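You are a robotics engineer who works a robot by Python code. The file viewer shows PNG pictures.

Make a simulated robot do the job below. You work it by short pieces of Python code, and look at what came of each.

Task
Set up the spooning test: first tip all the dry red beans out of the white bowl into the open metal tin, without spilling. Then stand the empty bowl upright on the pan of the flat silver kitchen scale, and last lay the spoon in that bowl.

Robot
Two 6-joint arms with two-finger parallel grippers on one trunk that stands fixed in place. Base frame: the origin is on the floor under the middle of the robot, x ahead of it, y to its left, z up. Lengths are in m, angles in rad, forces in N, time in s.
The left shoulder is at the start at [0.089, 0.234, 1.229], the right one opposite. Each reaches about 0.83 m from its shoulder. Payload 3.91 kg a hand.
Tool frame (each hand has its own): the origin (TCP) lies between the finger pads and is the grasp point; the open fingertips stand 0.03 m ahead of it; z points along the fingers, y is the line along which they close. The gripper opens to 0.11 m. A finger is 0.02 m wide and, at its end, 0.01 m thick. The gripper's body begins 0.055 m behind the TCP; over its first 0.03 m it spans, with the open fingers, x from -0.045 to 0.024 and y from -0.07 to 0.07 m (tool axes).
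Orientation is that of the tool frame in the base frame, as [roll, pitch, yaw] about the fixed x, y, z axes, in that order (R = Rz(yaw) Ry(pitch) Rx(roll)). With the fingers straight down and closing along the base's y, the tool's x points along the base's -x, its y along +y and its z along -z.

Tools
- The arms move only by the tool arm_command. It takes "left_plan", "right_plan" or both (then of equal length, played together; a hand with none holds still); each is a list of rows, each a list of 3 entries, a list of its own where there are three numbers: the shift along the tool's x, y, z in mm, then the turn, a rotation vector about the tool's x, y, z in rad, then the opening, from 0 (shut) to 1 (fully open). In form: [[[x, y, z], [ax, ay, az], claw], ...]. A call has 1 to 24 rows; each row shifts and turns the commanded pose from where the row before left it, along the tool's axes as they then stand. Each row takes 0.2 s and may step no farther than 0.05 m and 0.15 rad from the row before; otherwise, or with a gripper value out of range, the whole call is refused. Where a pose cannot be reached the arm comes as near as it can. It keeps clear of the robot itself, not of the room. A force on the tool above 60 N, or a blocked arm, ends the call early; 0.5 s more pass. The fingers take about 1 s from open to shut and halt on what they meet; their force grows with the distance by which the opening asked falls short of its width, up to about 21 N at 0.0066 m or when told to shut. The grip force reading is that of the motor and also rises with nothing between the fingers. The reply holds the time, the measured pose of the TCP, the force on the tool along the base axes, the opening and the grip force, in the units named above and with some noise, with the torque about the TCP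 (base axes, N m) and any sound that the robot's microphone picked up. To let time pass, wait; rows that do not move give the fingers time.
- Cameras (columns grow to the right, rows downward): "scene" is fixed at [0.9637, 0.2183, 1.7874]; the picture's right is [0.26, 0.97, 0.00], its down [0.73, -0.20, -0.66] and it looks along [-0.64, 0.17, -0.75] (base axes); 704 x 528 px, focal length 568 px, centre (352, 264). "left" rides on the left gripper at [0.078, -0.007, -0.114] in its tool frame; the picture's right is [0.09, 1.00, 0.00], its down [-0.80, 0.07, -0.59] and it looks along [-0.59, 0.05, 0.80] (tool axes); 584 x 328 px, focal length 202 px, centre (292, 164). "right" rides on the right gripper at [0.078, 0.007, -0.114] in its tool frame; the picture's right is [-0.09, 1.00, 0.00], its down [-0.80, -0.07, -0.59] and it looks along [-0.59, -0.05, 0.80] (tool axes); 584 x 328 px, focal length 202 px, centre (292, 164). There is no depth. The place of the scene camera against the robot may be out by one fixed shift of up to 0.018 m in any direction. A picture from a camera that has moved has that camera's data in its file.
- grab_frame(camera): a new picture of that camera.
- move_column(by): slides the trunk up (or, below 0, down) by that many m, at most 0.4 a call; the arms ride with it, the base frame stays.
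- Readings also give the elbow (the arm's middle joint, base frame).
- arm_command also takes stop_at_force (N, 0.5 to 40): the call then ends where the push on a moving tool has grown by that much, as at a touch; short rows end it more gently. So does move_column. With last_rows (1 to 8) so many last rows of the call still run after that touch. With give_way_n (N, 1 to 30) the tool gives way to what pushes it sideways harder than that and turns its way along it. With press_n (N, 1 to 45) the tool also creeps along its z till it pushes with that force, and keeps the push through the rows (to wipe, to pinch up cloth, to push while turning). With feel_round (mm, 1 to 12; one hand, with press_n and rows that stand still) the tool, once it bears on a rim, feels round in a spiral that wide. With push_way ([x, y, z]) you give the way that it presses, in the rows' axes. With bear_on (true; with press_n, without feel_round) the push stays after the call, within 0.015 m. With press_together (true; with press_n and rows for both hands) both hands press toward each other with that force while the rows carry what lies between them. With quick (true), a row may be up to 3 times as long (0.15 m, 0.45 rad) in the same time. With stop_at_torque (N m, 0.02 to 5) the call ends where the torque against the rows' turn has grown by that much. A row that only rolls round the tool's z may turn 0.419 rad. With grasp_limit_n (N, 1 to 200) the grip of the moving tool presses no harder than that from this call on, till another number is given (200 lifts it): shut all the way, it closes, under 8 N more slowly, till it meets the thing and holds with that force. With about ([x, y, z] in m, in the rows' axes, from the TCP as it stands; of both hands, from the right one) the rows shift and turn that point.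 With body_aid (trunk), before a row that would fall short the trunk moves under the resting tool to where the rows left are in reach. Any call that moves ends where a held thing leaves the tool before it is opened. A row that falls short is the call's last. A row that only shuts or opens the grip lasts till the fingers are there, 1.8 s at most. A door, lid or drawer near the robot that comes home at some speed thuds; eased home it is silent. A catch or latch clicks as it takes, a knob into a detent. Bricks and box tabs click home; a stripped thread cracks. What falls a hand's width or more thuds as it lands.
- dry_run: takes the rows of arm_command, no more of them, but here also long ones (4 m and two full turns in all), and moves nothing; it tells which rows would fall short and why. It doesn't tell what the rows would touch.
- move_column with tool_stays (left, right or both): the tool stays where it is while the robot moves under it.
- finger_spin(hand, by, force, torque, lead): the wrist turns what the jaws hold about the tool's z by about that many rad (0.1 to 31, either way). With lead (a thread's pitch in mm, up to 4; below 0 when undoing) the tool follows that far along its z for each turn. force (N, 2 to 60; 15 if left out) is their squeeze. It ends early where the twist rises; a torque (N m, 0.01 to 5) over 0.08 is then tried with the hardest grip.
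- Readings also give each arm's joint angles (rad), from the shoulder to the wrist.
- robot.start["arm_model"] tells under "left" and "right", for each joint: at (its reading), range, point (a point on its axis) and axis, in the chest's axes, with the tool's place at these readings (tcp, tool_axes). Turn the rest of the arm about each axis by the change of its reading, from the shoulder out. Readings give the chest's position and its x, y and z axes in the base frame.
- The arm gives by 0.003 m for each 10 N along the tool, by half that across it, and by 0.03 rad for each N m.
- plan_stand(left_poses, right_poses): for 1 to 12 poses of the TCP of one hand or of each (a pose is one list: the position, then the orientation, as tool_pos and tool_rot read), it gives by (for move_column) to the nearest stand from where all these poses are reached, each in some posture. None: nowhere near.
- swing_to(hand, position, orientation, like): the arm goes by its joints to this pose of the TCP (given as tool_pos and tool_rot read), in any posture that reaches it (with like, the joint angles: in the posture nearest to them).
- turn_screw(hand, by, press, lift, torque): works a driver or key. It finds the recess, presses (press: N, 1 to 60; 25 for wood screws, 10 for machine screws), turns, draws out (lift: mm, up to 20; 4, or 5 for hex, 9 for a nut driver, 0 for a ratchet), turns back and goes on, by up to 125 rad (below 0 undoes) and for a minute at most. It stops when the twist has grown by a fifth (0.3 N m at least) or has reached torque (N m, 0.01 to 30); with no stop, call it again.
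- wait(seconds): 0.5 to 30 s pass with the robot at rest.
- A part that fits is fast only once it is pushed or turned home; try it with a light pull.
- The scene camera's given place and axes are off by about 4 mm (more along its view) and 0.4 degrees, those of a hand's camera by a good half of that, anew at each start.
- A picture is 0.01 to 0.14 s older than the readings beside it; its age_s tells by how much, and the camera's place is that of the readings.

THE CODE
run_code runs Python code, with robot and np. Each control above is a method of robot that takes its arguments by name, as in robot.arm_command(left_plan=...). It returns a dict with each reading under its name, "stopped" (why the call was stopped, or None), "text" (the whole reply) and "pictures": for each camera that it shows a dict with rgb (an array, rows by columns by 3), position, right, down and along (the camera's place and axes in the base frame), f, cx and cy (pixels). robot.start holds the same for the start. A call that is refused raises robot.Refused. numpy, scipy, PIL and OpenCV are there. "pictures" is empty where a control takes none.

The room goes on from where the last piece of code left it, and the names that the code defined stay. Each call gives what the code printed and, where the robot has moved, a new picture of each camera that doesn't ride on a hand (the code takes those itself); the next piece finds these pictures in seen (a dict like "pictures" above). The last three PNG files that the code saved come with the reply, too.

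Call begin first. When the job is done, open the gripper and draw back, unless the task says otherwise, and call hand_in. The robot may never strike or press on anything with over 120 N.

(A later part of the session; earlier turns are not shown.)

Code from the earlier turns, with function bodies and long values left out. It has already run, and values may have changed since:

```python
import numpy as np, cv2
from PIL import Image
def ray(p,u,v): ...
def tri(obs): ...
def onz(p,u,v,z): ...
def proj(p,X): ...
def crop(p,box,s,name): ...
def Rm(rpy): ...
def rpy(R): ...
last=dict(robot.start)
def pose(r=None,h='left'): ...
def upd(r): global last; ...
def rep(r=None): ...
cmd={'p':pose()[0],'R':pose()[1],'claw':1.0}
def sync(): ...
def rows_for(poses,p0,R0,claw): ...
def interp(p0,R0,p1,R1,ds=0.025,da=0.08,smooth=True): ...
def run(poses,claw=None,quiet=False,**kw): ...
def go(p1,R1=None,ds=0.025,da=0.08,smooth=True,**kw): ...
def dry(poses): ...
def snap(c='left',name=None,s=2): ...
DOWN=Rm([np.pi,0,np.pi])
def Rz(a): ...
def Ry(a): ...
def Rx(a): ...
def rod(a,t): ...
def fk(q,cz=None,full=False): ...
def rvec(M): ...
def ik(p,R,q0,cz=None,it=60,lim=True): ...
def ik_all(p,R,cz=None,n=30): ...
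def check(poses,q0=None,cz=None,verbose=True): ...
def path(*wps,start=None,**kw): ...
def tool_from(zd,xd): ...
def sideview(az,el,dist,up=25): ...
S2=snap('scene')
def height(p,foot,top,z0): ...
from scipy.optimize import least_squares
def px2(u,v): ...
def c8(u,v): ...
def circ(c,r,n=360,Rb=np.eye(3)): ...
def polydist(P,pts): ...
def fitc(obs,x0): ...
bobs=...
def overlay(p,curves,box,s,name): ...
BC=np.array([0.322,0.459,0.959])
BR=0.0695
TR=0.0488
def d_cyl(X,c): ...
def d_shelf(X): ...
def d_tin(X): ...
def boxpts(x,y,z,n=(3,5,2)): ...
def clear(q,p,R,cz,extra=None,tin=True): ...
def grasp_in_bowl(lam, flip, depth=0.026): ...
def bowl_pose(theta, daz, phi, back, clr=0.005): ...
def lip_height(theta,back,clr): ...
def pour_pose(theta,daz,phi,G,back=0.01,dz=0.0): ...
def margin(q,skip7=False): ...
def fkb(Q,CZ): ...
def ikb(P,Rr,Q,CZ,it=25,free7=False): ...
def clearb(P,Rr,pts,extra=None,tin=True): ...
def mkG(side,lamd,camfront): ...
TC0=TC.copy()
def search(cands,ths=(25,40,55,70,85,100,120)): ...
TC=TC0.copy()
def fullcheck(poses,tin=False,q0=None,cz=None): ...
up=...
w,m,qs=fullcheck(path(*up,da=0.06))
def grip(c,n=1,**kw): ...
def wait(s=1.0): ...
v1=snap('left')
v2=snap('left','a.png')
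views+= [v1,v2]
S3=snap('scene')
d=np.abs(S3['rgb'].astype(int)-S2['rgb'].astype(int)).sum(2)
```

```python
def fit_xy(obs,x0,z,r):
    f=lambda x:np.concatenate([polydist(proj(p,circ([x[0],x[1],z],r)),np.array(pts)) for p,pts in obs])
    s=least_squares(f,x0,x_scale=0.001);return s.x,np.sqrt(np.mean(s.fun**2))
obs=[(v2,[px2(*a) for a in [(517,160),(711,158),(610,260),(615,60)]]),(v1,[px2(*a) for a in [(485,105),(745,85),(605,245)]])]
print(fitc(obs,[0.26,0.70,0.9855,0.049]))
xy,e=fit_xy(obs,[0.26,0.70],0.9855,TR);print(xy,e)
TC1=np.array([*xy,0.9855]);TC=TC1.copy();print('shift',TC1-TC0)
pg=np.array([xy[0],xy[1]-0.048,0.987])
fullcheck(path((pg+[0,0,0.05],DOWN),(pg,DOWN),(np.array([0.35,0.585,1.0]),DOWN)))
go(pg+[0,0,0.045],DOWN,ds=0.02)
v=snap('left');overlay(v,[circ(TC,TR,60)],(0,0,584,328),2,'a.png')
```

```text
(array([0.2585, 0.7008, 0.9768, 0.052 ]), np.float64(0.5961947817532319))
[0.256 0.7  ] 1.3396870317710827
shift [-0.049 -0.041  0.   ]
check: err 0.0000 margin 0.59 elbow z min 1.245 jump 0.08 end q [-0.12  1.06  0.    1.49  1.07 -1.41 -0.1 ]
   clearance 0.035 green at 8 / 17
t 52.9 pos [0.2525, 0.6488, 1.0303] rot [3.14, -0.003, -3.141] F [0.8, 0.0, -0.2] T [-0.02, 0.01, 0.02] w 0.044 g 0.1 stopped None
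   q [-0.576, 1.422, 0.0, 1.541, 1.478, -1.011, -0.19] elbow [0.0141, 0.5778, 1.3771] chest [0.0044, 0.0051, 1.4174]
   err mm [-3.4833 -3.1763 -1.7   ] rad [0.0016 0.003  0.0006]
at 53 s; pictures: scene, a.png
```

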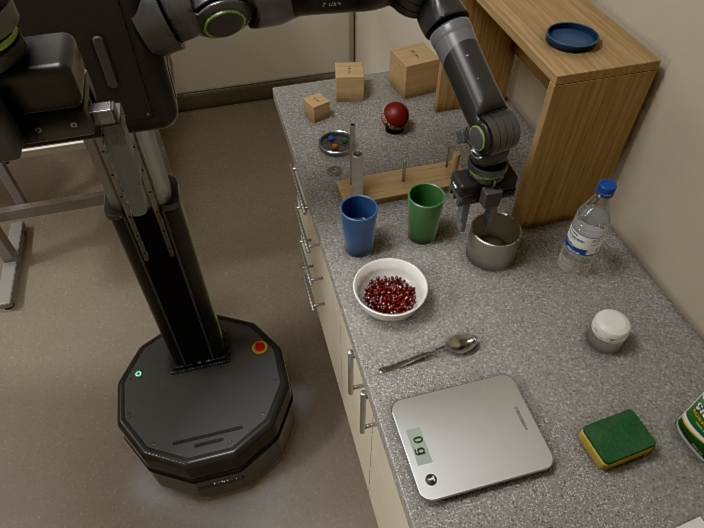

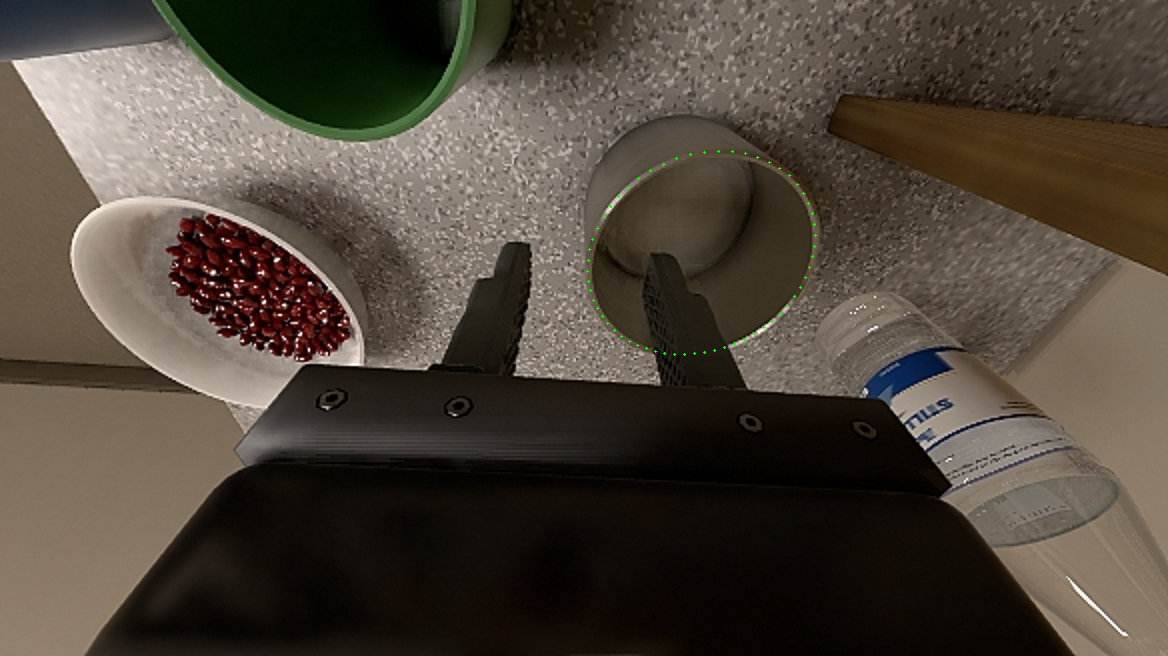

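```python
sync()
go(pg+[0,0,0.036],DOWN,ds=0.01)
r=go(pg,DOWN,ds=0.01,stop_at_force=4)
v=snap('left');overlay(v,[circ(TC,TR,60)],(0,0,584,328),2,'a.png')
```

```text
t 53.7 pos [0.2574, 0.6529, 1.0228] rot [3.14, -0.001, -3.14] F [-0.7, 1.0, -0.4] T [-0.01, 0.02, 0.0] w 0.044 g 0.0 stopped None
   q [-0.522, 1.374, 0.0, 1.506, 1.44, -1.054, -0.211] elbow [0.0146, 0.5762, 1.3588] chest [0.0045, 0.0053, 1.4174]
   err mm [ 1.4167  0.9237 -0.2   ] rad [0.0016 0.001  0.0016]
t 55.6 pos [0.2571, 0.6518, 0.9875] rot [3.14, -0.001, -3.141] F [0.7, -0.3, 0.4] T [-0.01, 0.01, 0.0] w 0.044 g 0.0 stopped None
   q [-0.431, 1.236, 0.0, 1.435, 1.314, -1.114, -0.255] elbow [0.0108, 0.5627, 1.3127] chest [0.0045, 0.0052, 1.4175]
   err mm [ 1.1167 -0.1763  0.5   ] rad [0.0016 0.001  0.0006]
at 56 s; pictures: scene, a.png
```

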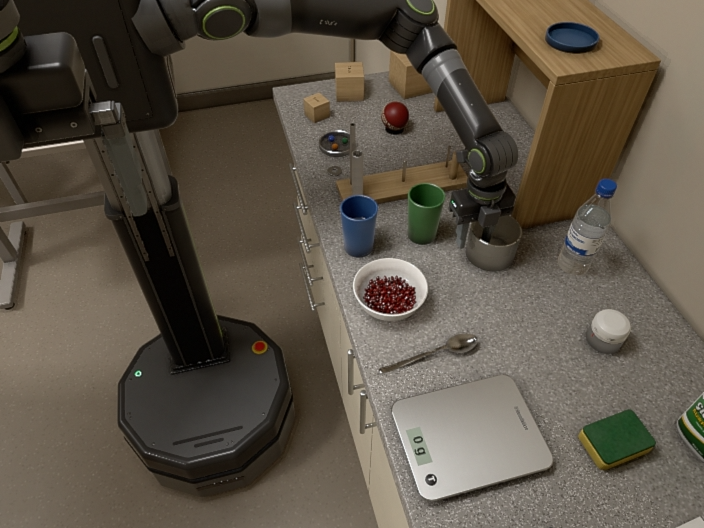

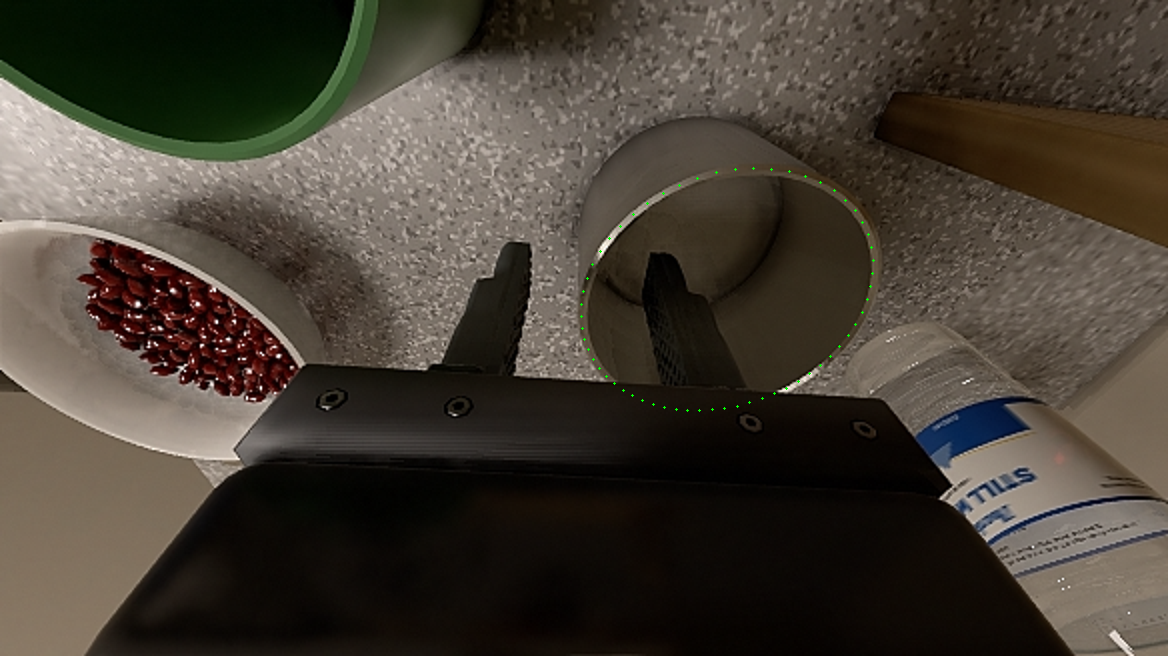

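```python
wait(0.6)
grip(0.1);grip(0.0);wait(0.6)
go(pg+[0,0,0.012],DOWN,ds=0.004);wait(0.8)
v=snap('left');overlay(v,[circ(TC+[0,0,0.012],TR,60)],(0,0,584,328),2,'a.png')
```

```text
t 56.2 pos [0.2569, 0.6517, 0.9874] rot [3.14, -0.001, -3.141] F [-0.1, -0.2, 0.7] T [-0.01, -0.01, 0.01] w 0.044 g 0.0 stopped None
   q [-0.431, 1.236, 0.0, 1.435, 1.314, -1.114, -0.255] elbow [0.0108, 0.5627, 1.3127] chest [0.0045, 0.0051, 1.4174]
t 57.2 pos [0.2582, 0.6511, 0.9876] rot [3.14, -0.003, -3.141] F [-0.2, -0.8, 0.0] T [0.01, -0.01, 0.05] w 0.0108 g 0.0 stopped None
   q [-0.431, 1.234, 0.0, 1.435, 1.314, -1.115, -0.255] elbow [0.0108, 0.5627, 1.3127] chest [0.0045, 0.0051, 1.4174]
t 58.0 pos [0.2573, 0.6526, 0.9885] rot [3.142, -0.004, -3.141] F [0.0, 0.8, -0.1] T [-0.03, 0.02, 0.0] w 0.0048 g 20.7 stopped None
   q [-0.429, 1.236, 0.0, 1.433, 1.318, -1.119, -0.257] elbow [0.0108, 0.5627, 1.3127] chest [0.0045, 0.0052, 1.4174]
t 58.6 pos [0.2574, 0.6526, 0.9885] rot [3.142, -0.004, -3.141] F [0.4, 0.9, -0.5] T [0.01, 0.01, 0.01] w 0.0048 g 21.3 stopped None
   q [-0.429, 1.236, 0.0, 1.433, 1.316, -1.119, -0.257] elbow [0.0108, 0.5627, 1.3127] chest [0.0045, 0.0052, 1.4174]
t 60.3 pos [0.2587, 0.6522, 0.9999] rot [-3.139, -0.005, -3.141] F [-1.1, 0.6, -1.2] T [-0.01, 0.0, 0.02] w 0.0047 g 21.0 stopped None
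   q [-0.456, 1.278, 0.0, 1.456, 1.356, -1.103, -0.243] elbow [0.0094, 0.5661, 1.3273] chest [0.0045, 0.0052, 1.4174]
   err mm [2.7167 0.2237 0.9   ] rad [-0.0026  0.005   0.0006]
t 61.1 pos [0.2589, 0.6522, 0.9998] rot [-3.139, -0.005, -3.141] F [-0.6, 0.1, 0.5] T [-0.06, -0.01, -0.01] w 0.0047 g 21.1 stopped None
   q [-0.456, 1.278, 0.0, 1.456, 1.356, -1.103, -0.244] elbow [0.0094, 0.5661, 1.3273] chest [0.0045, 0.0053, 1.4174]
at 61 s; pictures: scene, a.png
```

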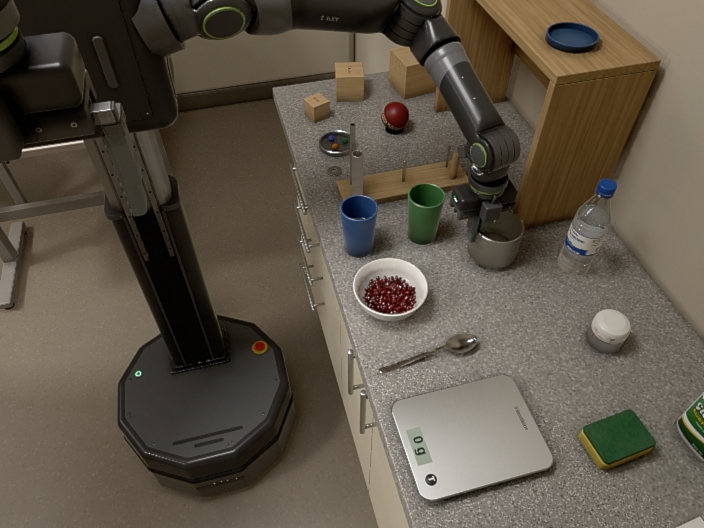

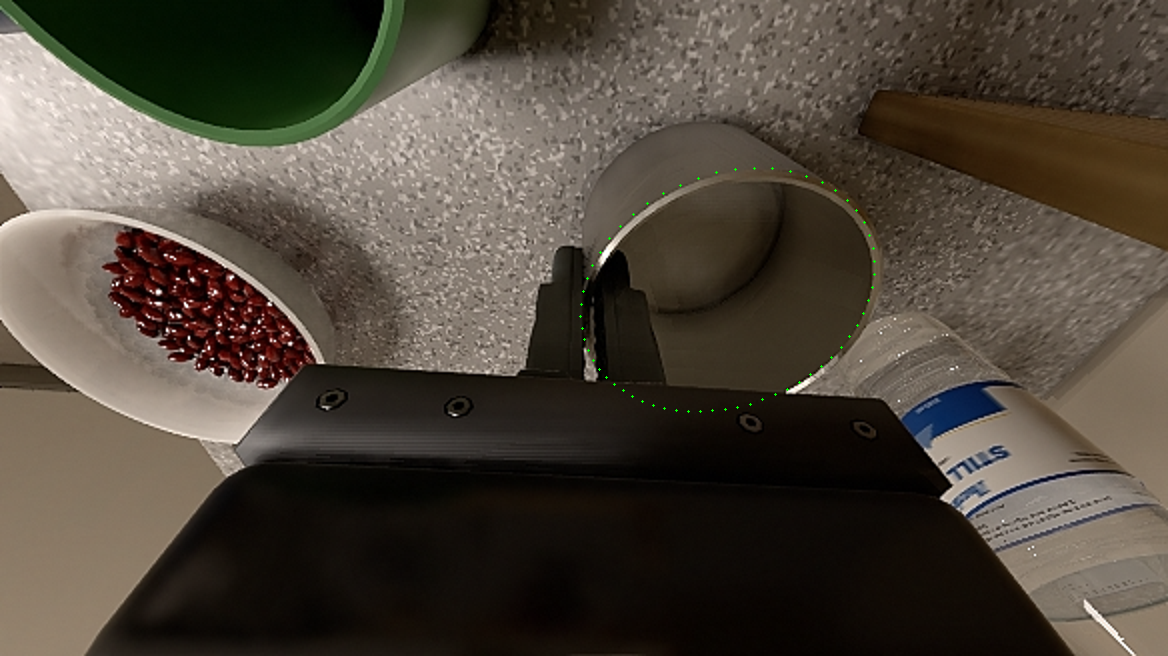

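```python
go([0.30,0.635,1.003],DOWN,ds=0.015)
go([0.35,0.583,1.0],DOWN,ds=0.015)
r=go([0.35,0.583,0.982],DOWN,ds=0.002,smooth=False,stop_at_force=3)
wait(0.6)
snap('left','a.png')
```

```text
t 62.9 pos [0.3014, 0.6355, 1.0048] rot [-3.139, -0.005, -3.141] F [0.2, -0.3, -0.1] T [-0.06, 0.03, 0.04] w 0.0047 g 21.4 stopped None
   q [-0.298, 1.208, 0.0, 1.456, 1.251, -1.244, -0.188] elbow [0.0351, 0.561, 1.294] chest [0.0049, 0.0052, 1.4174]
   err mm [1.4 0.5 1.8] rad [-0.0026  0.005   0.0006]
t 65.0 pos [0.3528, 0.5851, 1.0001] rot [-3.141, -0.005, -3.141] F [0.7, 0.6, -0.7] T [-0.02, -0.02, -0.03] w 0.0047 g 20.9 stopped None
   q [-0.131, 1.066, 0.0, 1.52, 1.072, -1.421, -0.077] elbow [0.0652, 0.5398, 1.2456] chest [0.0052, 0.0049, 1.4174]
   err mm [2.8 2.1 0.1] rad [-0.0006  0.005   0.0006]
STOPPED stopped in row 10 (left hand): the force on the tool changed by as much as was asked; the commanded pose now lies on the row's line, as far along as the tool got
t 67.4 pos [0.3511, 0.5831, 0.9872] rot [-3.141, -0.005, -3.141] F [0.2, -0.6, -1.2] T [-0.03, 0.0, -0.01] w 0.0048 g 21.0 stopped stopped in row 10 (left hand): the force on the tool changed by as much as was asked; the commanded pose now lies on the row's line, as far along as the tool got
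   q [-0.126, 1.031, 0.0, 1.496, 1.04, -1.412, -0.096] elbow [0.0662, 0.5346, 1.2376] chest [0.0052, 0.005, 1.4174]
   err mm [0. 0. 0.] rad [0. 0. 0.]
t 68.0 pos [0.351, 0.5829, 0.9871] rot [-3.141, -0.005, -3.141] F [-0.4, -0.5, 0.3] T [-0.04, 0.01, 0.0] w 0.0048 g 20.7 stopped None
   q [-0.126, 1.031, 0.0, 1.494, 1.04, -1.412, -0.096] elbow [0.0662, 0.5346, 1.2376] chest [0.005, 0.0048, 1.4174]
at 68 s; pictures: scene, a.png
```

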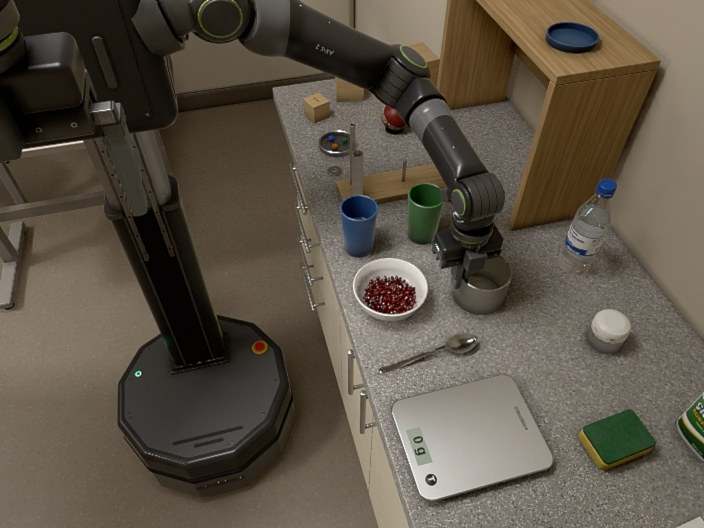

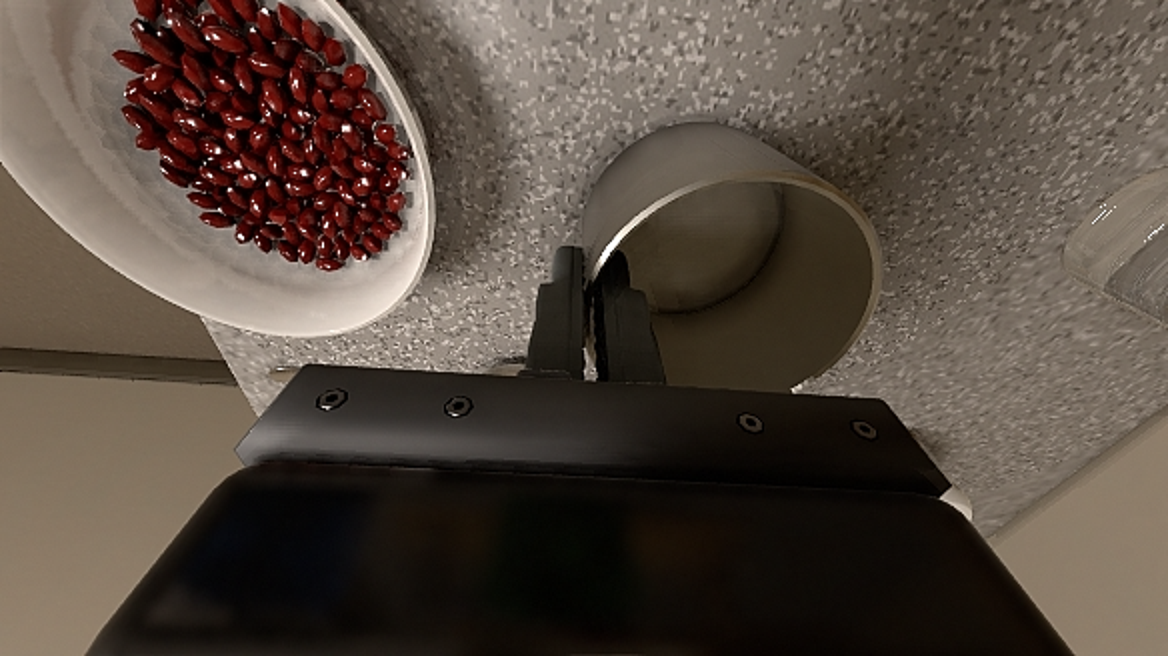

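```python
grip(0.35)
go([0.351,0.583,1.06],DOWN,ds=0.015)
va=snap('left')
R90=Rz(np.pi/2)@DOWN
wps=[(np.array([0.35,0.61,1.06]),R90),(np.array([0.34,0.47,1.04]),R90)]
fullcheck(path(*wps))
go(*wps[0]);vb=snap('left')
go(*wps[1]);vc=snap('left')
TC=np.array([0.351,0.631,0.9855])
cv=[circ(TC,TR,60),circ(BC,BR,90)]
overlay(va,cv,(0,0,584,230),2,'a.png');overlay(vb,cv,(150,0,450,230),4,'b.png');overlay(vc,cv,(150,0,450,230),4,'c.png')
```

```text
t 69.0 pos [0.3507, 0.583, 0.9872] rot [-3.138, 0.002, 3.141] F [0.6, -0.5, 0.7] T [0.01, -0.01, 0.0] w 0.0383 g 0.0 stopped None
   q [-0.131, 1.035, 0.0, 1.497, 1.047, -1.4, -0.098] elbow [0.063, 0.5398, 1.2384] chest [0.005, 0.0048, 1.4174]
t 71.1 pos [0.351, 0.5842, 1.0603] rot [-3.138, 0.001, 3.141] F [0.8, -0.1, 0.0] T [0.01, 0.01, 0.0] w 0.0383 g 0.1 stopped None
   q [-0.192, 1.251, 0.0, 1.642, 1.244, -1.401, 0.021] elbow [0.0609, 0.5688, 1.3066] chest [0.005, 0.0049, 1.4174]
   err mm [0.  1.2 0.3] rad [-0.0036 -0.001  -0.0006]
check: err 0.0000 margin 0.40 elbow z min 1.229 jump 0.07 end q [-0.16  1.    0.    1.93  0.99 -1.61  1.83]
   clearance 0.096 peg at 35 / 36
t 77.3 pos [0.3492, 0.6097, 1.0601] rot [-3.135, -0.001, -1.574] F [-0.1, -0.4, -0.4] T [-0.01, 0.0, 0.01] w 0.0383 g 0.0 stopped None
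   q [-0.187, 1.269, 0.0, 1.555, 1.276, -1.377, 1.506] elbow [0.0627, 0.5688, 1.3125] chest [0.0049, 0.0051, 1.4174]
   err mm [-0.8 -0.3  0.1] rad [-0.001  -0.0066 -0.0032]
t 79.7 pos [0.3397, 0.4704, 1.0416] rot [-3.135, -0.001, -1.574] F [0.0, 0.5, -0.1] T [-0.02, 0.03, -0.01] w 0.0383 g 0.1 stopped None
   q [-0.18, 1.019, 0.0, 1.963, 0.997, -1.599, 1.855] elbow [0.0519, 0.5335, 1.2368] chest [0.0049, 0.0045, 1.4174]
   err mm [-0.3  0.4  1.6] rad [-0.001  -0.0066 -0.0032]
at 80 s; pictures: scene, a.png, b.png, c.png
```

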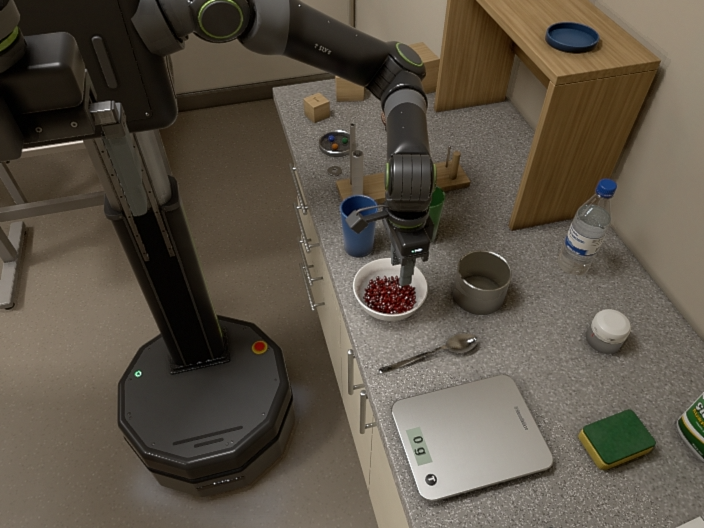

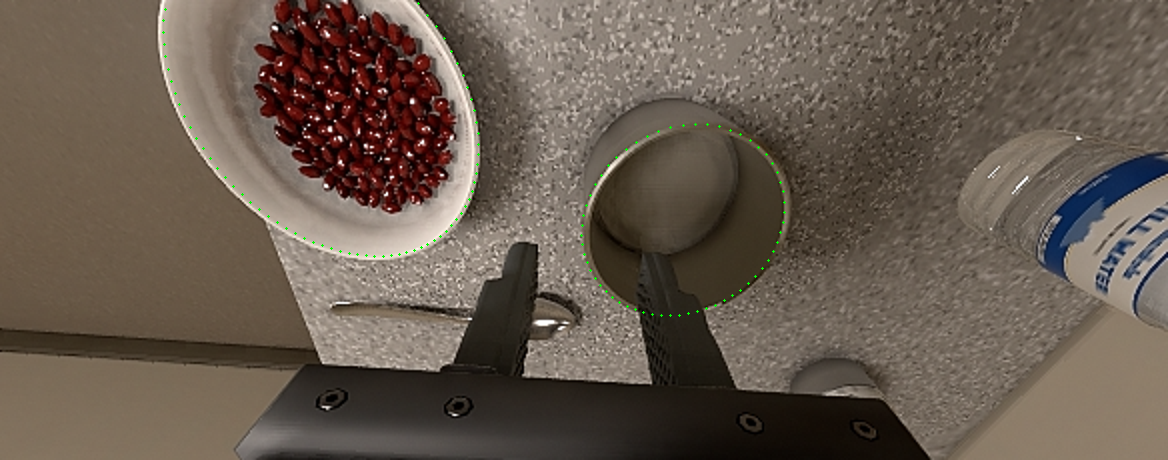

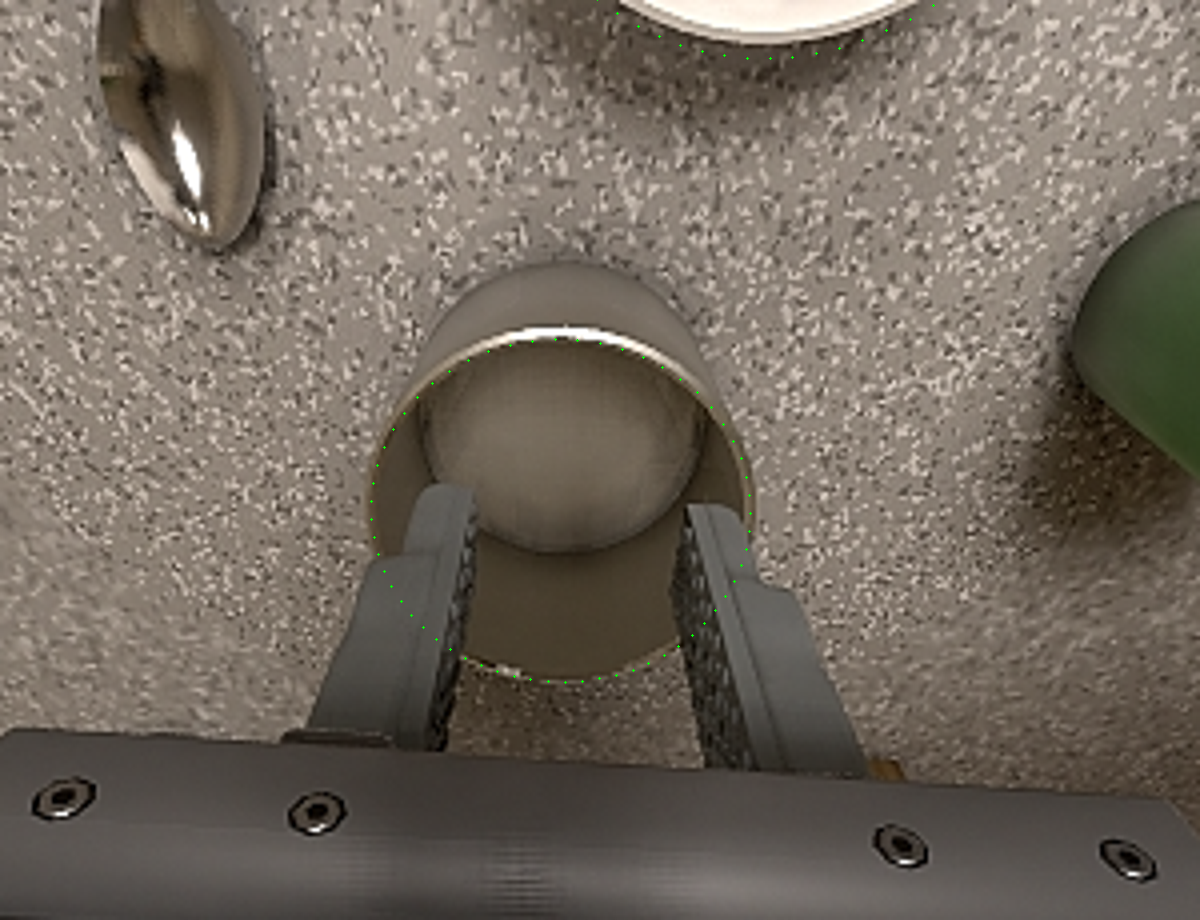

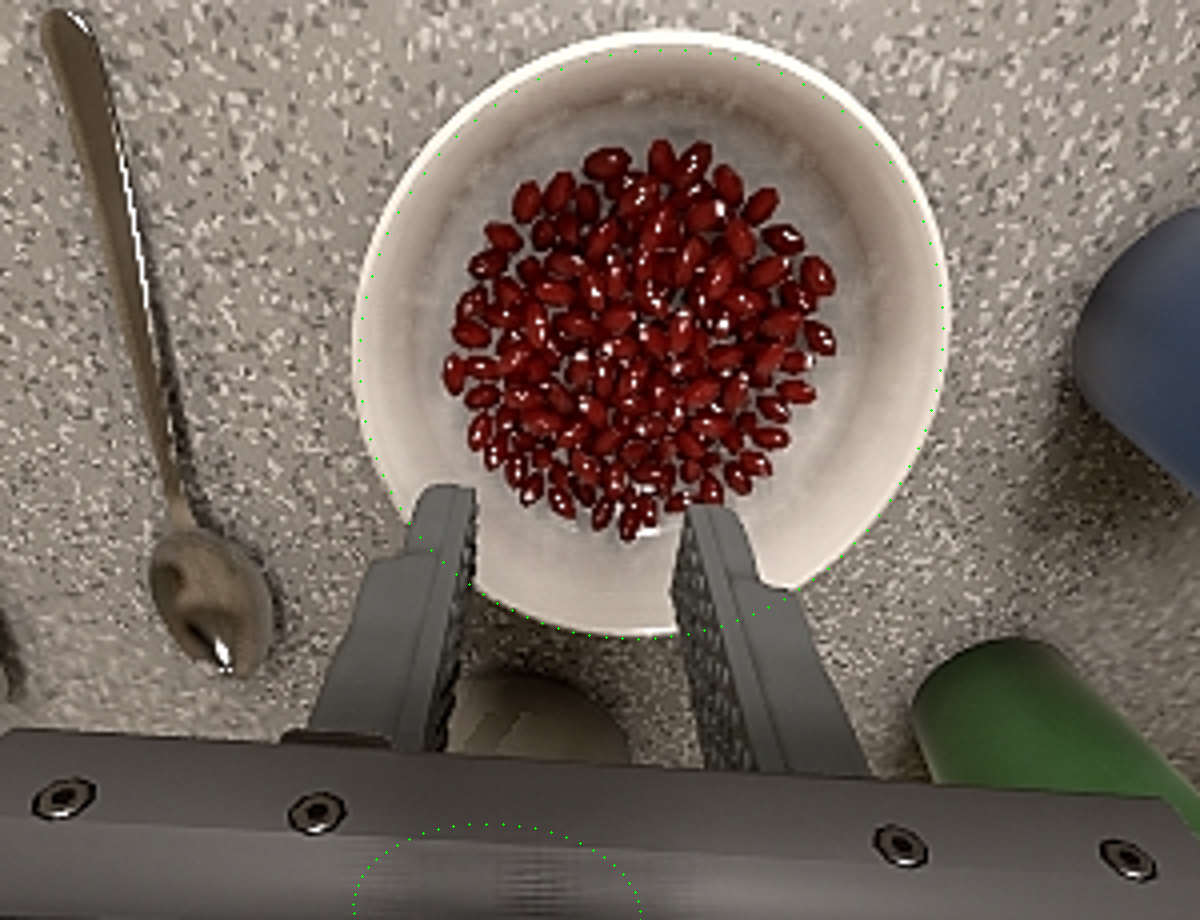

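```python
def c4(u,v):return (150+(u+0.5)/4-0.5,(v+0.5)/4-0.5)
bobs2=bobs+[(vc,[c4(*a) for a in [(665,29),(351,355),(952,310),(635,638),(450,125),(880,120),(880,525)]]),(va,[px2(*a) for a in [(158,30),(375,261),(481,150)]])]
print(fitc(bobs2,[0.322,0.459,0.959,0.07]))
tobs2=[(vb,[c4(*a) for a in [(565,325),(366,505),(757,510),(565,684)]]),(va,[px2(*a) for a in [(583,228),(700,124),(791,205),(745,293)]])]
print(fitc(tobs2,[0.351,0.631,0.9855,0.049]))
BC=np.array([0.3222,0.4578,0.959]);TC=np.array([0.351,0.630,0.9855]);TR=0.0498
cz=last['chest position'][2]
for lamd,gaz,dazd in [(15,0,270),(10,0,270),(15,-20,265),(10,-20,265),(5,-20,260),(15,-30,265)]:
    G=mkG(-1,lamd,True);Rb0=Rz(np.radians(gaz))
    gp=(BC+Rb0@G[0],Rb0@G[1]);pre=(gp[0]-gp[1][:,2]*0.05,gp[1])
    print('---',lamd,gaz,dazd,gp[0])
    w,m,qs=fullcheck(path(pre,gp),tin=True)
    lift=(gp[0]+[0,0,0.105],gp[1]);p0=pour_pose(np.radians(10),np.radians(dazd),-np.pi/2,G,dz=0.015)[:2]
    w,m,qs=fullcheck(path(lift,p0,start=gp),q0=qs[-1],tin=True)
    pp=[pour_pose(t,np.radians(dazd),-np.pi/2,G)[:2] for t in np.radians(np.arange(10,126,5))]
    w,m,qs=fullcheck(pp,q0=qs[-1],tin=True)
print(np.array(qs)[::2].round(2))
```

```text
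(array([0.3222, 0.4582, 0.9596, 0.071 ]), np.float64(0.8547756305207893))
(array([0.3518, 0.632 , 0.9847, 0.0507]), np.float64(1.3661645188096234))
--- 15 0 270 [0.3901 0.4622 0.9623]
check: err 0.0000 margin 0.09 elbow z min 1.162 jump 0.09 end q [ 0.17  0.72  0.    1.32  0.94 -1.85  1.51]
   clearance 0.065 tin at 12 / 13
check: err 0.0086 margin 0.02 elbow z min 1.165 jump 0.25 end q [ 0.78  1.    0.    0.23  0.58 -1.64  0.79]
   clearance 0.049 tin at 16 / 24
check: err 0.0156 margin 0.25 elbow z min 1.117 jump 0.25 end q [ 0.35  0.38  0.    0.73 -1.44 -1.75  2.15]
   clearance 0.040 blue at 19 / 24
--- 10 0 270 [0.3902 0.4608 0.9626]
check: err 0.0000 margin 0.06 elbow z min 1.156 jump 0.08 end q [ 0.16  0.69  0.    1.37  0.84 -1.87  1.53]
   clearance 0.072 tin at 12 / 13
check: err 0.0074 margin 0.00 elbow z min 1.159 jump 0.11 end q [ 0.67  0.99  0.    0.42  0.59 -1.67  0.89]
   clearance 0.050 tin at 16 / 24
check: err 0.0000 margin 0.22 elbow z min 1.119 jump 0.26 end q [ 0.41  0.38  0.    0.55 -1.49 -1.79  2.25]
   clearance 0.040 tin at 23 / 24
--- 15 -20 265 [0.3876 0.4387 0.9623]
check: err 0.0135 margin 0.00 elbow z min 1.144 jump 0.06 end q [ 0.19  0.63  0.    1.39  0.77 -1.96  1.23]
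   clearance 0.062 blue at 15 / 16
check: err 0.0445 margin 0.00 elbow z min 1.147 jump 0.23 end q [ 0.85  0.98  0.    0.12  0.51 -1.58  0.7 ]
   clearance 0.051 tin at 17 / 24
check: err 0.0127 margin 0.22 elbow z min 1.108 jump 0.22 end q [ 0.27  0.37  0.    0.86 -1.48 -1.7   2.12]
   clearance 0.031 blue at 20 / 24
--- 10 -20 265 [0.3871 0.4373 0.9626]
check: err 0.0175 margin 0.00 elbow z min 1.138 jump 0.08 end q [ 0.17  0.61  0.    1.46  0.67 -1.96  1.24]
   clearance 0.056 blue at 13 / 14
check: err 0.0501 margin 0.00 elbow z min 1.141 jump 0.11 end q [ 0.65  0.98  0.    0.49  0.59 -1.69  0.85]
   clearance 0.052 tin at 17 / 24
check: err 0.0000 margin 0.27 elbow z min 1.110 jump 0.22 end q [ 0.32  0.36  0.    0.71 -1.54 -1.74  2.21]
   clearance 0.032 blue at 19 / 24
--- 5 -20 260 [0.3867 0.4359 0.9628]
check: err 0.0224 margin 0.00 elbow z min 1.132 jump 0.08 end q [ 0.15  0.58  0.    1.52  0.57 -1.96  1.24]
   clearance 0.050 blue at 13 / 14
check: err 0.0570 margin 0.00 elbow z min 1.134 jump 0.09 end q [ 0.53  0.97  0.    0.73  0.58 -1.71  0.88]
   clearance 0.052 blue at 0 / 24
check: err 0.0000 margin 0.27 elbow z min 1.105 jump 0.14 end q [ 0.3   0.36  0.    0.69 -1.64 -1.73  2.28]
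   clearance 0.022 blue at 19 / 24
--- 15 -30 265 [0.3832 0.4276 0.9623]
check: err 0.0320 margin 0.00 elbow z min 1.135 jump 0.07 end q [ 0.18  0.59  0.    1.45  0.67 -2.01  1.08]
   clearance 0.053 blue at 16 / 17
check: err 0.0670 margin 0.00 elbow z min 1.138 jump 0.24 end q [ 0.85  0.98  0.    0.12  0.51 -1.58  0.7 ]
   clearance 0.051 tin at 18 / 25
check: err 0.0127 margin 0.22 elbow z min 1.108 jump 0.22 end q [ 0.27  0.37  0.    0.86 -1.48 -1.7   2.12]
   clearance 0.031 blue at 20 / 24
[[ 0.76  0.97  0.    0.25  0.57 -1.62  0.74]
 [ 0.55  0.97  0.    0.64  0.59 -1.67  0.97]
 [ 0.42  0.96  0.    0.91  0.52 -1.69  1.15]
 [ 0.34  0.93  0.    1.1   0.38 -1.7   1.28]
 [ 0.28  0.88  0.    1.23  0.2  -1.72  1.38]
 [ 0.25  0.81  0.    1.31 -0.02 -1.73  1.45]
 [ 0.22  0.73  0.    1.36 -0.26 -1.73  1.5 ]
 [ 0.2   0.64  0.    1.36 -0.51 -1.7   1.55]
 [ 0.19  0.55  0.    1.32 -0.76 -1.67  1.62]
 [ 0.19  0.48  0.    1.25 -0.99 -1.64  1.72]
 [ 0.21  0.42  0.    1.14 -1.2  -1.64  1.86]
 [ 0.24  0.38  0.    0.97 -1.4  -1.67  2.02]]
at 80 s; pictures: none, as the robot has not moved
```

```python
def plan_all(lamd,gaz,dazd,phid=90):
    G=mkG(-1,lamd,True);Rb0=Rz(np.radians(gaz));phi=-np.radians(phid)
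    gp=(BC+Rb0@G[0],Rb0@G[1]);pre=(gp[0]-gp[1][:,2]*0.045,gp[1])
    Rb1=Rz(np.radians(dazd)-phi)
    l1=(BC+[0.005,0.03,0.075]+Rb0@G[0],Rb0@G[1])
    l2=(np.array([0.335,0.53,1.062])+Rb0@G[0],Rb0@G[1])
    l3=(np.array([0.348,0.63,1.062])+Rb1@G[0],Rb1@G[1])
    p0=pour_pose(np.radians(27),np.radians(dazd),phi,G,dz=0.008)[:2]
    pp=[pour_pose(t,np.radians(dazd),phi,G)[:2] for t in np.radians(np.arange(30,121,10))]
    return G,[pre,gp,l1,l2,l3,p0]+pp
cs=[(cz_,l,g,d) for cz_ in (1.417,1.43,1.443) for l in (5,10,15) for g in (0,20,40) for d in (265,270,275,280)]
PL=[plan_all(*c[1:])[1] for c in cs];N=len(cs);CZ=np.array([c[0] for c in cs])
Q=np.tile(np.array([0.17,0.72,0,1.32,0.94,-1.85,1.5]),(N,1));ok=np.ones(N,bool);M6=np.full(N,9.);M4=M6.copy();CL=M6.copy();CK=np.array(['']*N,dtype='U12')
for j in range(len(PL[0])):
    P=np.array([a[j][0] for a in PL]);Rr=np.array([a[j][1] for a in PL]);Q[:,3]=np.maximum(Q[:,3],0.5)
    Q,e,pts=ikb(P,Rr,Q,CZ,it=30);ok&=e<1e-3;M6=np.minimum(M6,2.007-abs(Q[:,5]));M4=np.minimum(M4,Q[:,3])
    c,k=clearb(P,Rr,pts,tin=True);CK=np.where(c<CL,k,CK);CL=np.minimum(CL,c)
for i in np.argsort(-np.minimum(np.minimum(M6/0.15,M4/0.55),CL/0.035)*ok)[:20]:print(cs[i],ok[i],'m6 %.2f q4 %.2f cl %.3f'%(M6[i],M4[i],CL[i]),CK[i])
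```

```text
(1.443, 15, 20, 270) True m6 0.17 q4 0.62 cl 0.039 tin
(1.43, 15, 20, 275) True m6 0.16 q4 0.61 cl 0.039 tin
(1.443, 10, 20, 265) True m6 0.16 q4 0.66 cl 0.040 tin
(1.443, 15, 20, 265) True m6 0.15 q4 0.68 cl 0.039 tin
(1.417, 15, 20, 280) True m6 0.15 q4 0.53 cl 0.039 tin
(1.43, 10, 20, 270) True m6 0.14 q4 0.61 cl 0.040 tin
(1.43, 15, 20, 270) True m6 0.14 q4 0.67 cl 0.039 tin
(1.417, 10, 20, 275) True m6 0.13 q4 0.54 cl 0.040 tin
(1.443, 15, 20, 275) True m6 0.19 q4 0.47 cl 0.039 tin
(1.43, 5, 20, 265) True m6 0.13 q4 0.59 cl 0.035 tin
(1.43, 10, 20, 265) True m6 0.13 q4 0.76 cl 0.040 tin
(1.443, 10, 20, 270) True m6 0.17 q4 0.46 cl 0.040 tin
(1.417, 15, 20, 275) True m6 0.13 q4 0.67 cl 0.039 tin
(1.443, 5, 20, 265) True m6 0.15 q4 0.43 cl 0.035 tin
(1.43, 15, 20, 265) True m6 0.12 q4 0.73 cl 0.039 tin
(1.43, 5, 40, 265) True m6 0.14 q4 0.59 cl 0.027 tin
(1.443, 5, 40, 265) True m6 0.16 q4 0.43 cl 0.027 tin
(1.417, 5, 40, 270) True m6 0.12 q4 0.53 cl 0.027 tin
(1.417, 10, 20, 270) True m6 0.11 q4 0.72 cl 0.040 tin
(1.417, 5, 20, 270) True m6 0.11 q4 0.53 cl 0.035 tin
at 80 s; pictures: none, as the robot has not moved
```

```python
r=upd(robot.move_column(by=0.023));rep(r);cmd['p']=cmd['p']+[0,0,0.023]
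G,PLN=plan_all(15,20,268)
pre,gp=PLN[0],PLN[1]
pre0=(gp[0]-gp[1][:,2]*0.06,gp[1])
fullcheck(path(pre0,pre,gp),tin=True);dry([pre0,pre,gp])
run(path(pre0,pre),claw=0.23)
v=snap('left');overlay(v,[circ(BC,0.0705,90)],(150,0,500,230),4,'a.png')
```

```text
t 80.7 pos [0.3402, 0.4701, 1.0631] rot [-3.135, -0.001, -1.574] F [0.2, -0.1, 0.4] T [0.02, 0.02, 0.04] w 0.0383 g 0.1 stopped None
   q [-0.18, 1.021, 0.0, 1.963, 0.998, -1.599, 1.855] elbow [0.0529, 0.5329, 1.2579] chest [0.004, 0.0051, 1.4392]
check: err 0.0000 margin 0.26 elbow z min 1.191 jump 0.08 end q [ 0.12  0.76  0.    1.22  1.07 -1.67  1.74]
   clearance 0.039 tin at 15 / 16
every row is in reach
t 83.5 pos [0.3911, 0.5001, 1.0056] rot [2.856, -0.255, -1.148] F [0.6, -0.2, 0.2] T [0.01, 0.0, 0.0] w 0.0255 g 0.0 stopped None
   q [0.113, 0.859, 0.0, 1.318, 1.166, -1.724, 1.808] elbow [0.133, 0.5003, 1.2181] chest [0.0044, 0.005, 1.4392]
   err mm [-0.7156 -0.1146  1.5289] rad [-0.0021 -0.0041  0.0008]
at 83 s; pictures: scene, a.png
```

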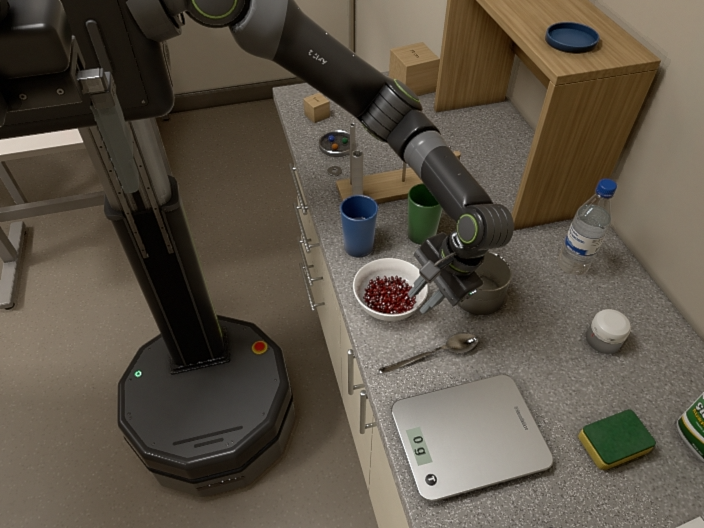

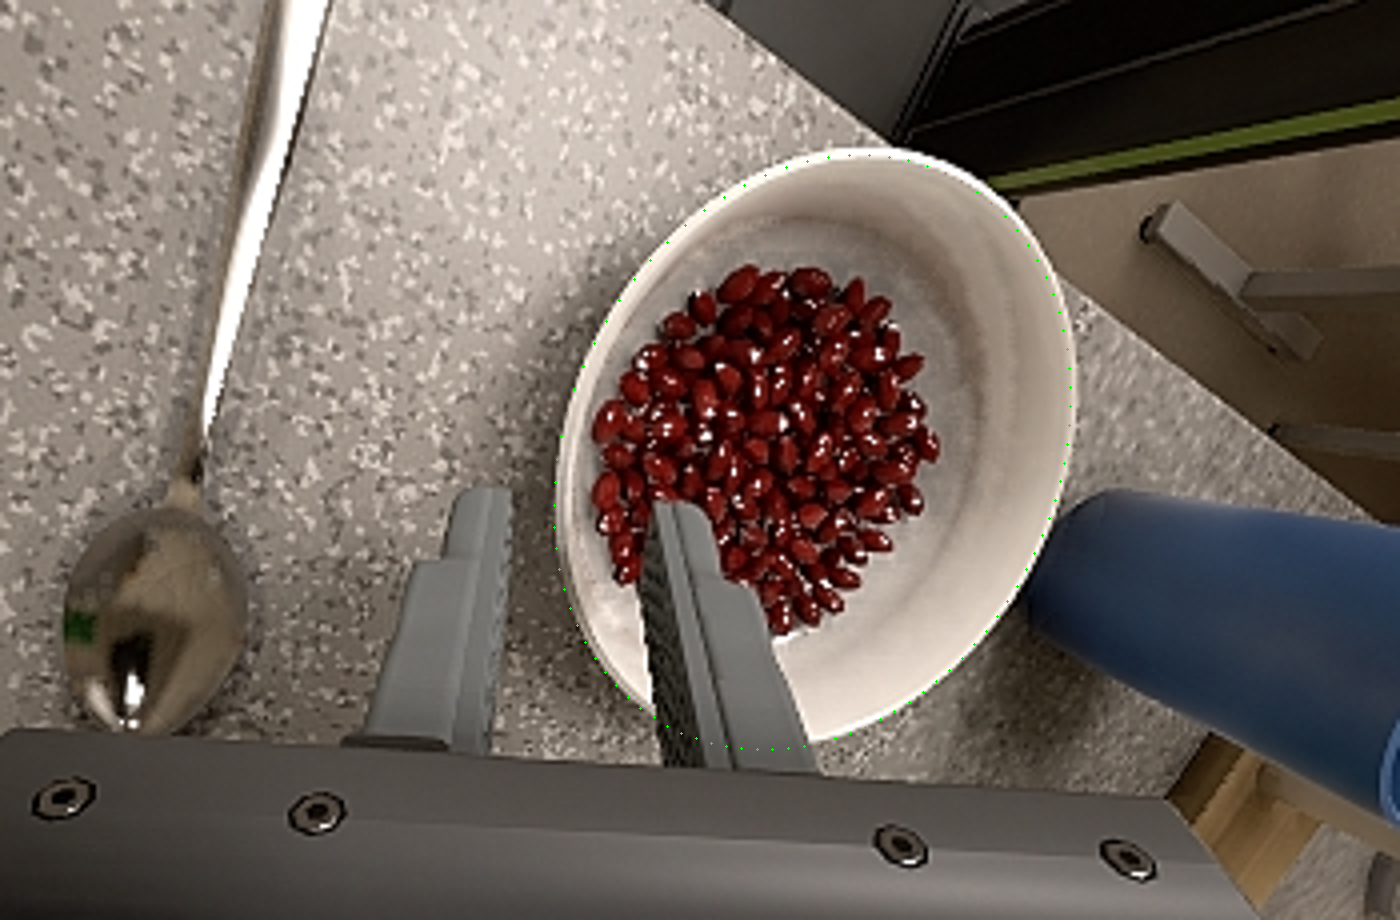

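```python
r=go(*gp,ds=0.008,stop_at_force=4)
wait(0.8);F0=np.array(last['left_ft_force']);T0=np.array(last['left_wrist_torque'])
v=snap('left');vg0=v;overlay(v,[circ(BC,0.0705,90)],(200,0,550,230),4,'a.png')
crop(snap('scene'),(330,200,530,370),5,'b.png')
```

```text
t 85.8 pos [0.3855, 0.4859, 0.9632] rot [2.856, -0.253, -1.148] F [-0.8, 0.9, -0.6] T [-0.01, -0.02, 0.01] w 0.0255 g 0.0 stopped None
   q [0.098, 0.773, 0.0, 1.271, 1.082, -1.67, 1.768] elbow [0.1318, 0.4793, 1.1911] chest [0.0044, 0.005, 1.4392]
   err mm [0.9594 0.7276 0.9118] rad [-0.0002 -0.0033  0.0008]
t 86.6 pos [0.3858, 0.4857, 0.9635] rot [2.856, -0.253, -1.148] F [0.1, 0.1, 0.6] T [0.0, 0.01, 0.01] w 0.0255 g 0.1 stopped None
   q [0.098, 0.773, 0.0, 1.272, 1.08, -1.67, 1.768] elbow [0.1318, 0.4793, 1.1911] chest [0.0044, 0.005, 1.4392]
at 87 s; pictures: scene, a.png, b.png
```

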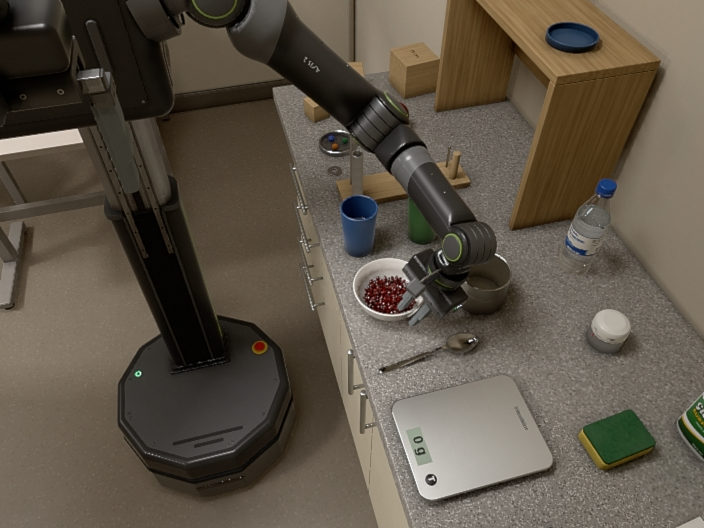

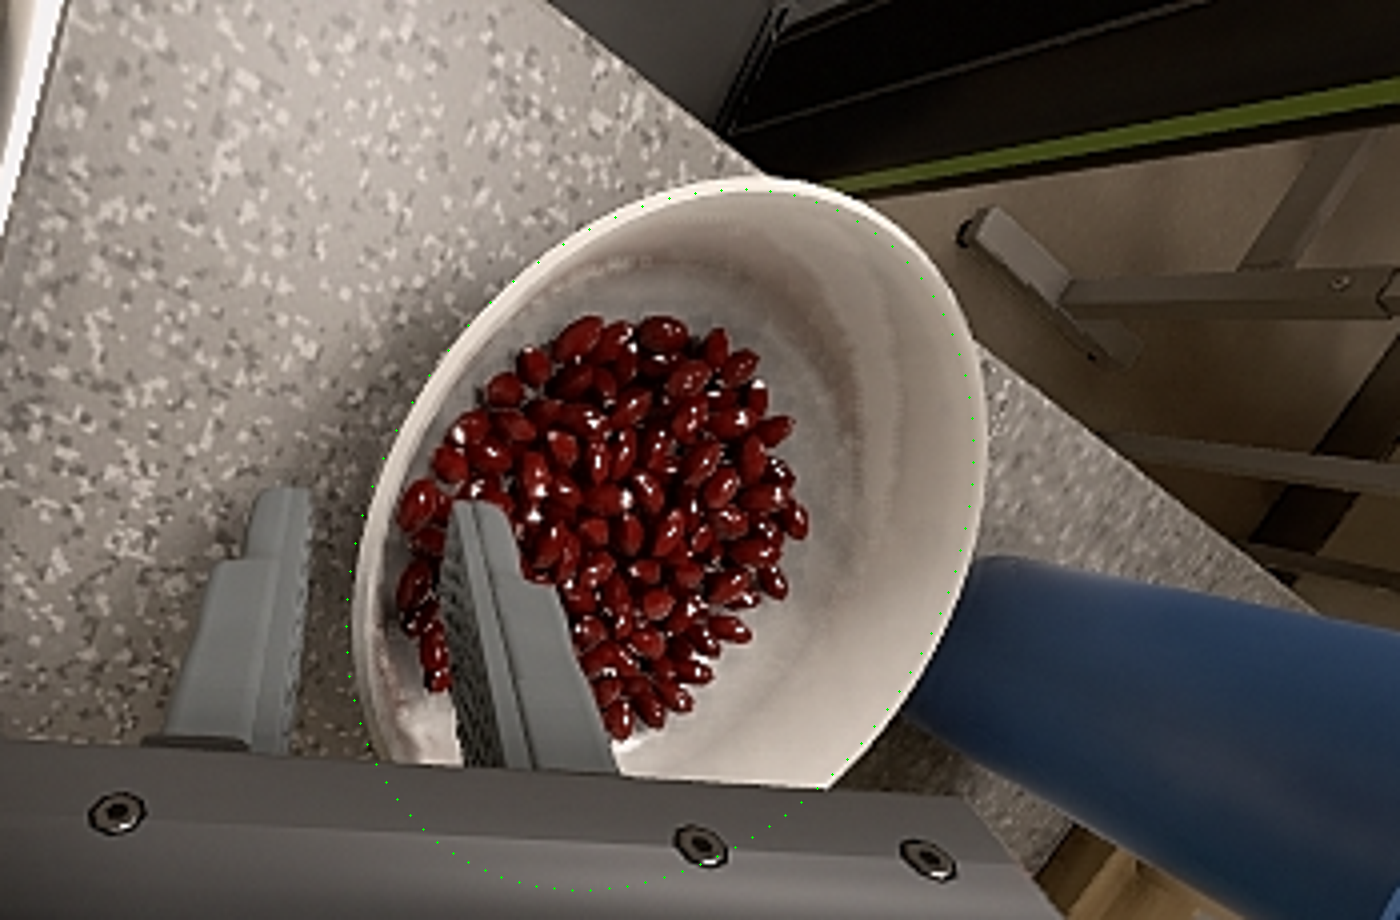

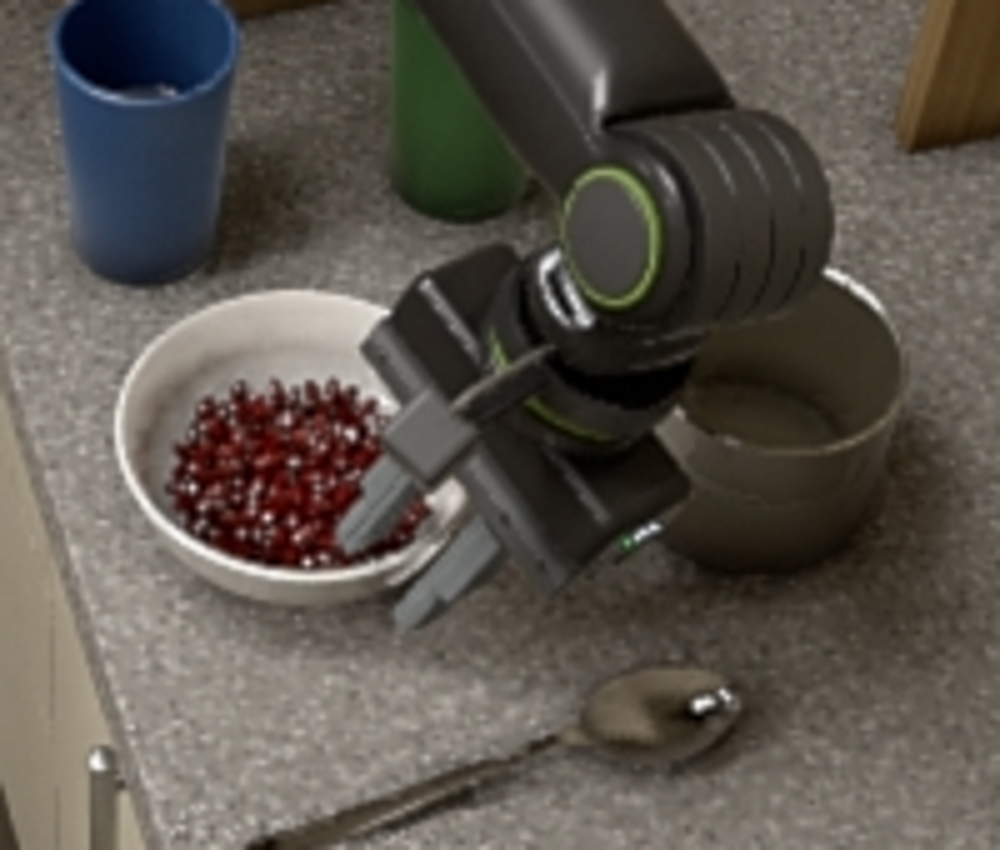

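```python
r=upd(robot.arm_command(left_plan=[[[0,0,0],[0,0,0],c] for c in [0.19,0.15,0.11,0.075,0.04,0.0,0.0,0.0]]));cmd['claw']=0.0;rep(r)
wait(0.8)
v=snap('left');vg1=v;overlay(v,[circ(BC,0.0705,90)],(200,0,550,230),4,'a.png')
```

```text
t 90.9 pos [0.3857, 0.4859, 0.963] rot [2.849, -0.255, -1.153] F [-1.2, 0.6, 1.6] T [-0.21, 0.15, -0.07] w 0.0055 g 16.9 stopped None
   q [0.105, 0.77, 0.0, 1.262, 1.077, -1.677, 1.759] elbow [0.1306, 0.4777, 1.1931] chest [0.004, 0.0048, 1.4393]
t 91.7 pos [0.3858, 0.4858, 0.963] rot [2.851, -0.255, -1.155] F [-1.8, -0.7, 3.2] T [-0.23, 0.2, -0.11] w 0.0055 g 17.2 stopped None
   q [0.105, 0.77, 0.0, 1.262, 1.077, -1.677, 1.759] elbow [0.1351, 0.4785, 1.1933] chest [0.0038, 0.0048, 1.4392]
at 92 s; pictures: scene, a.png
```

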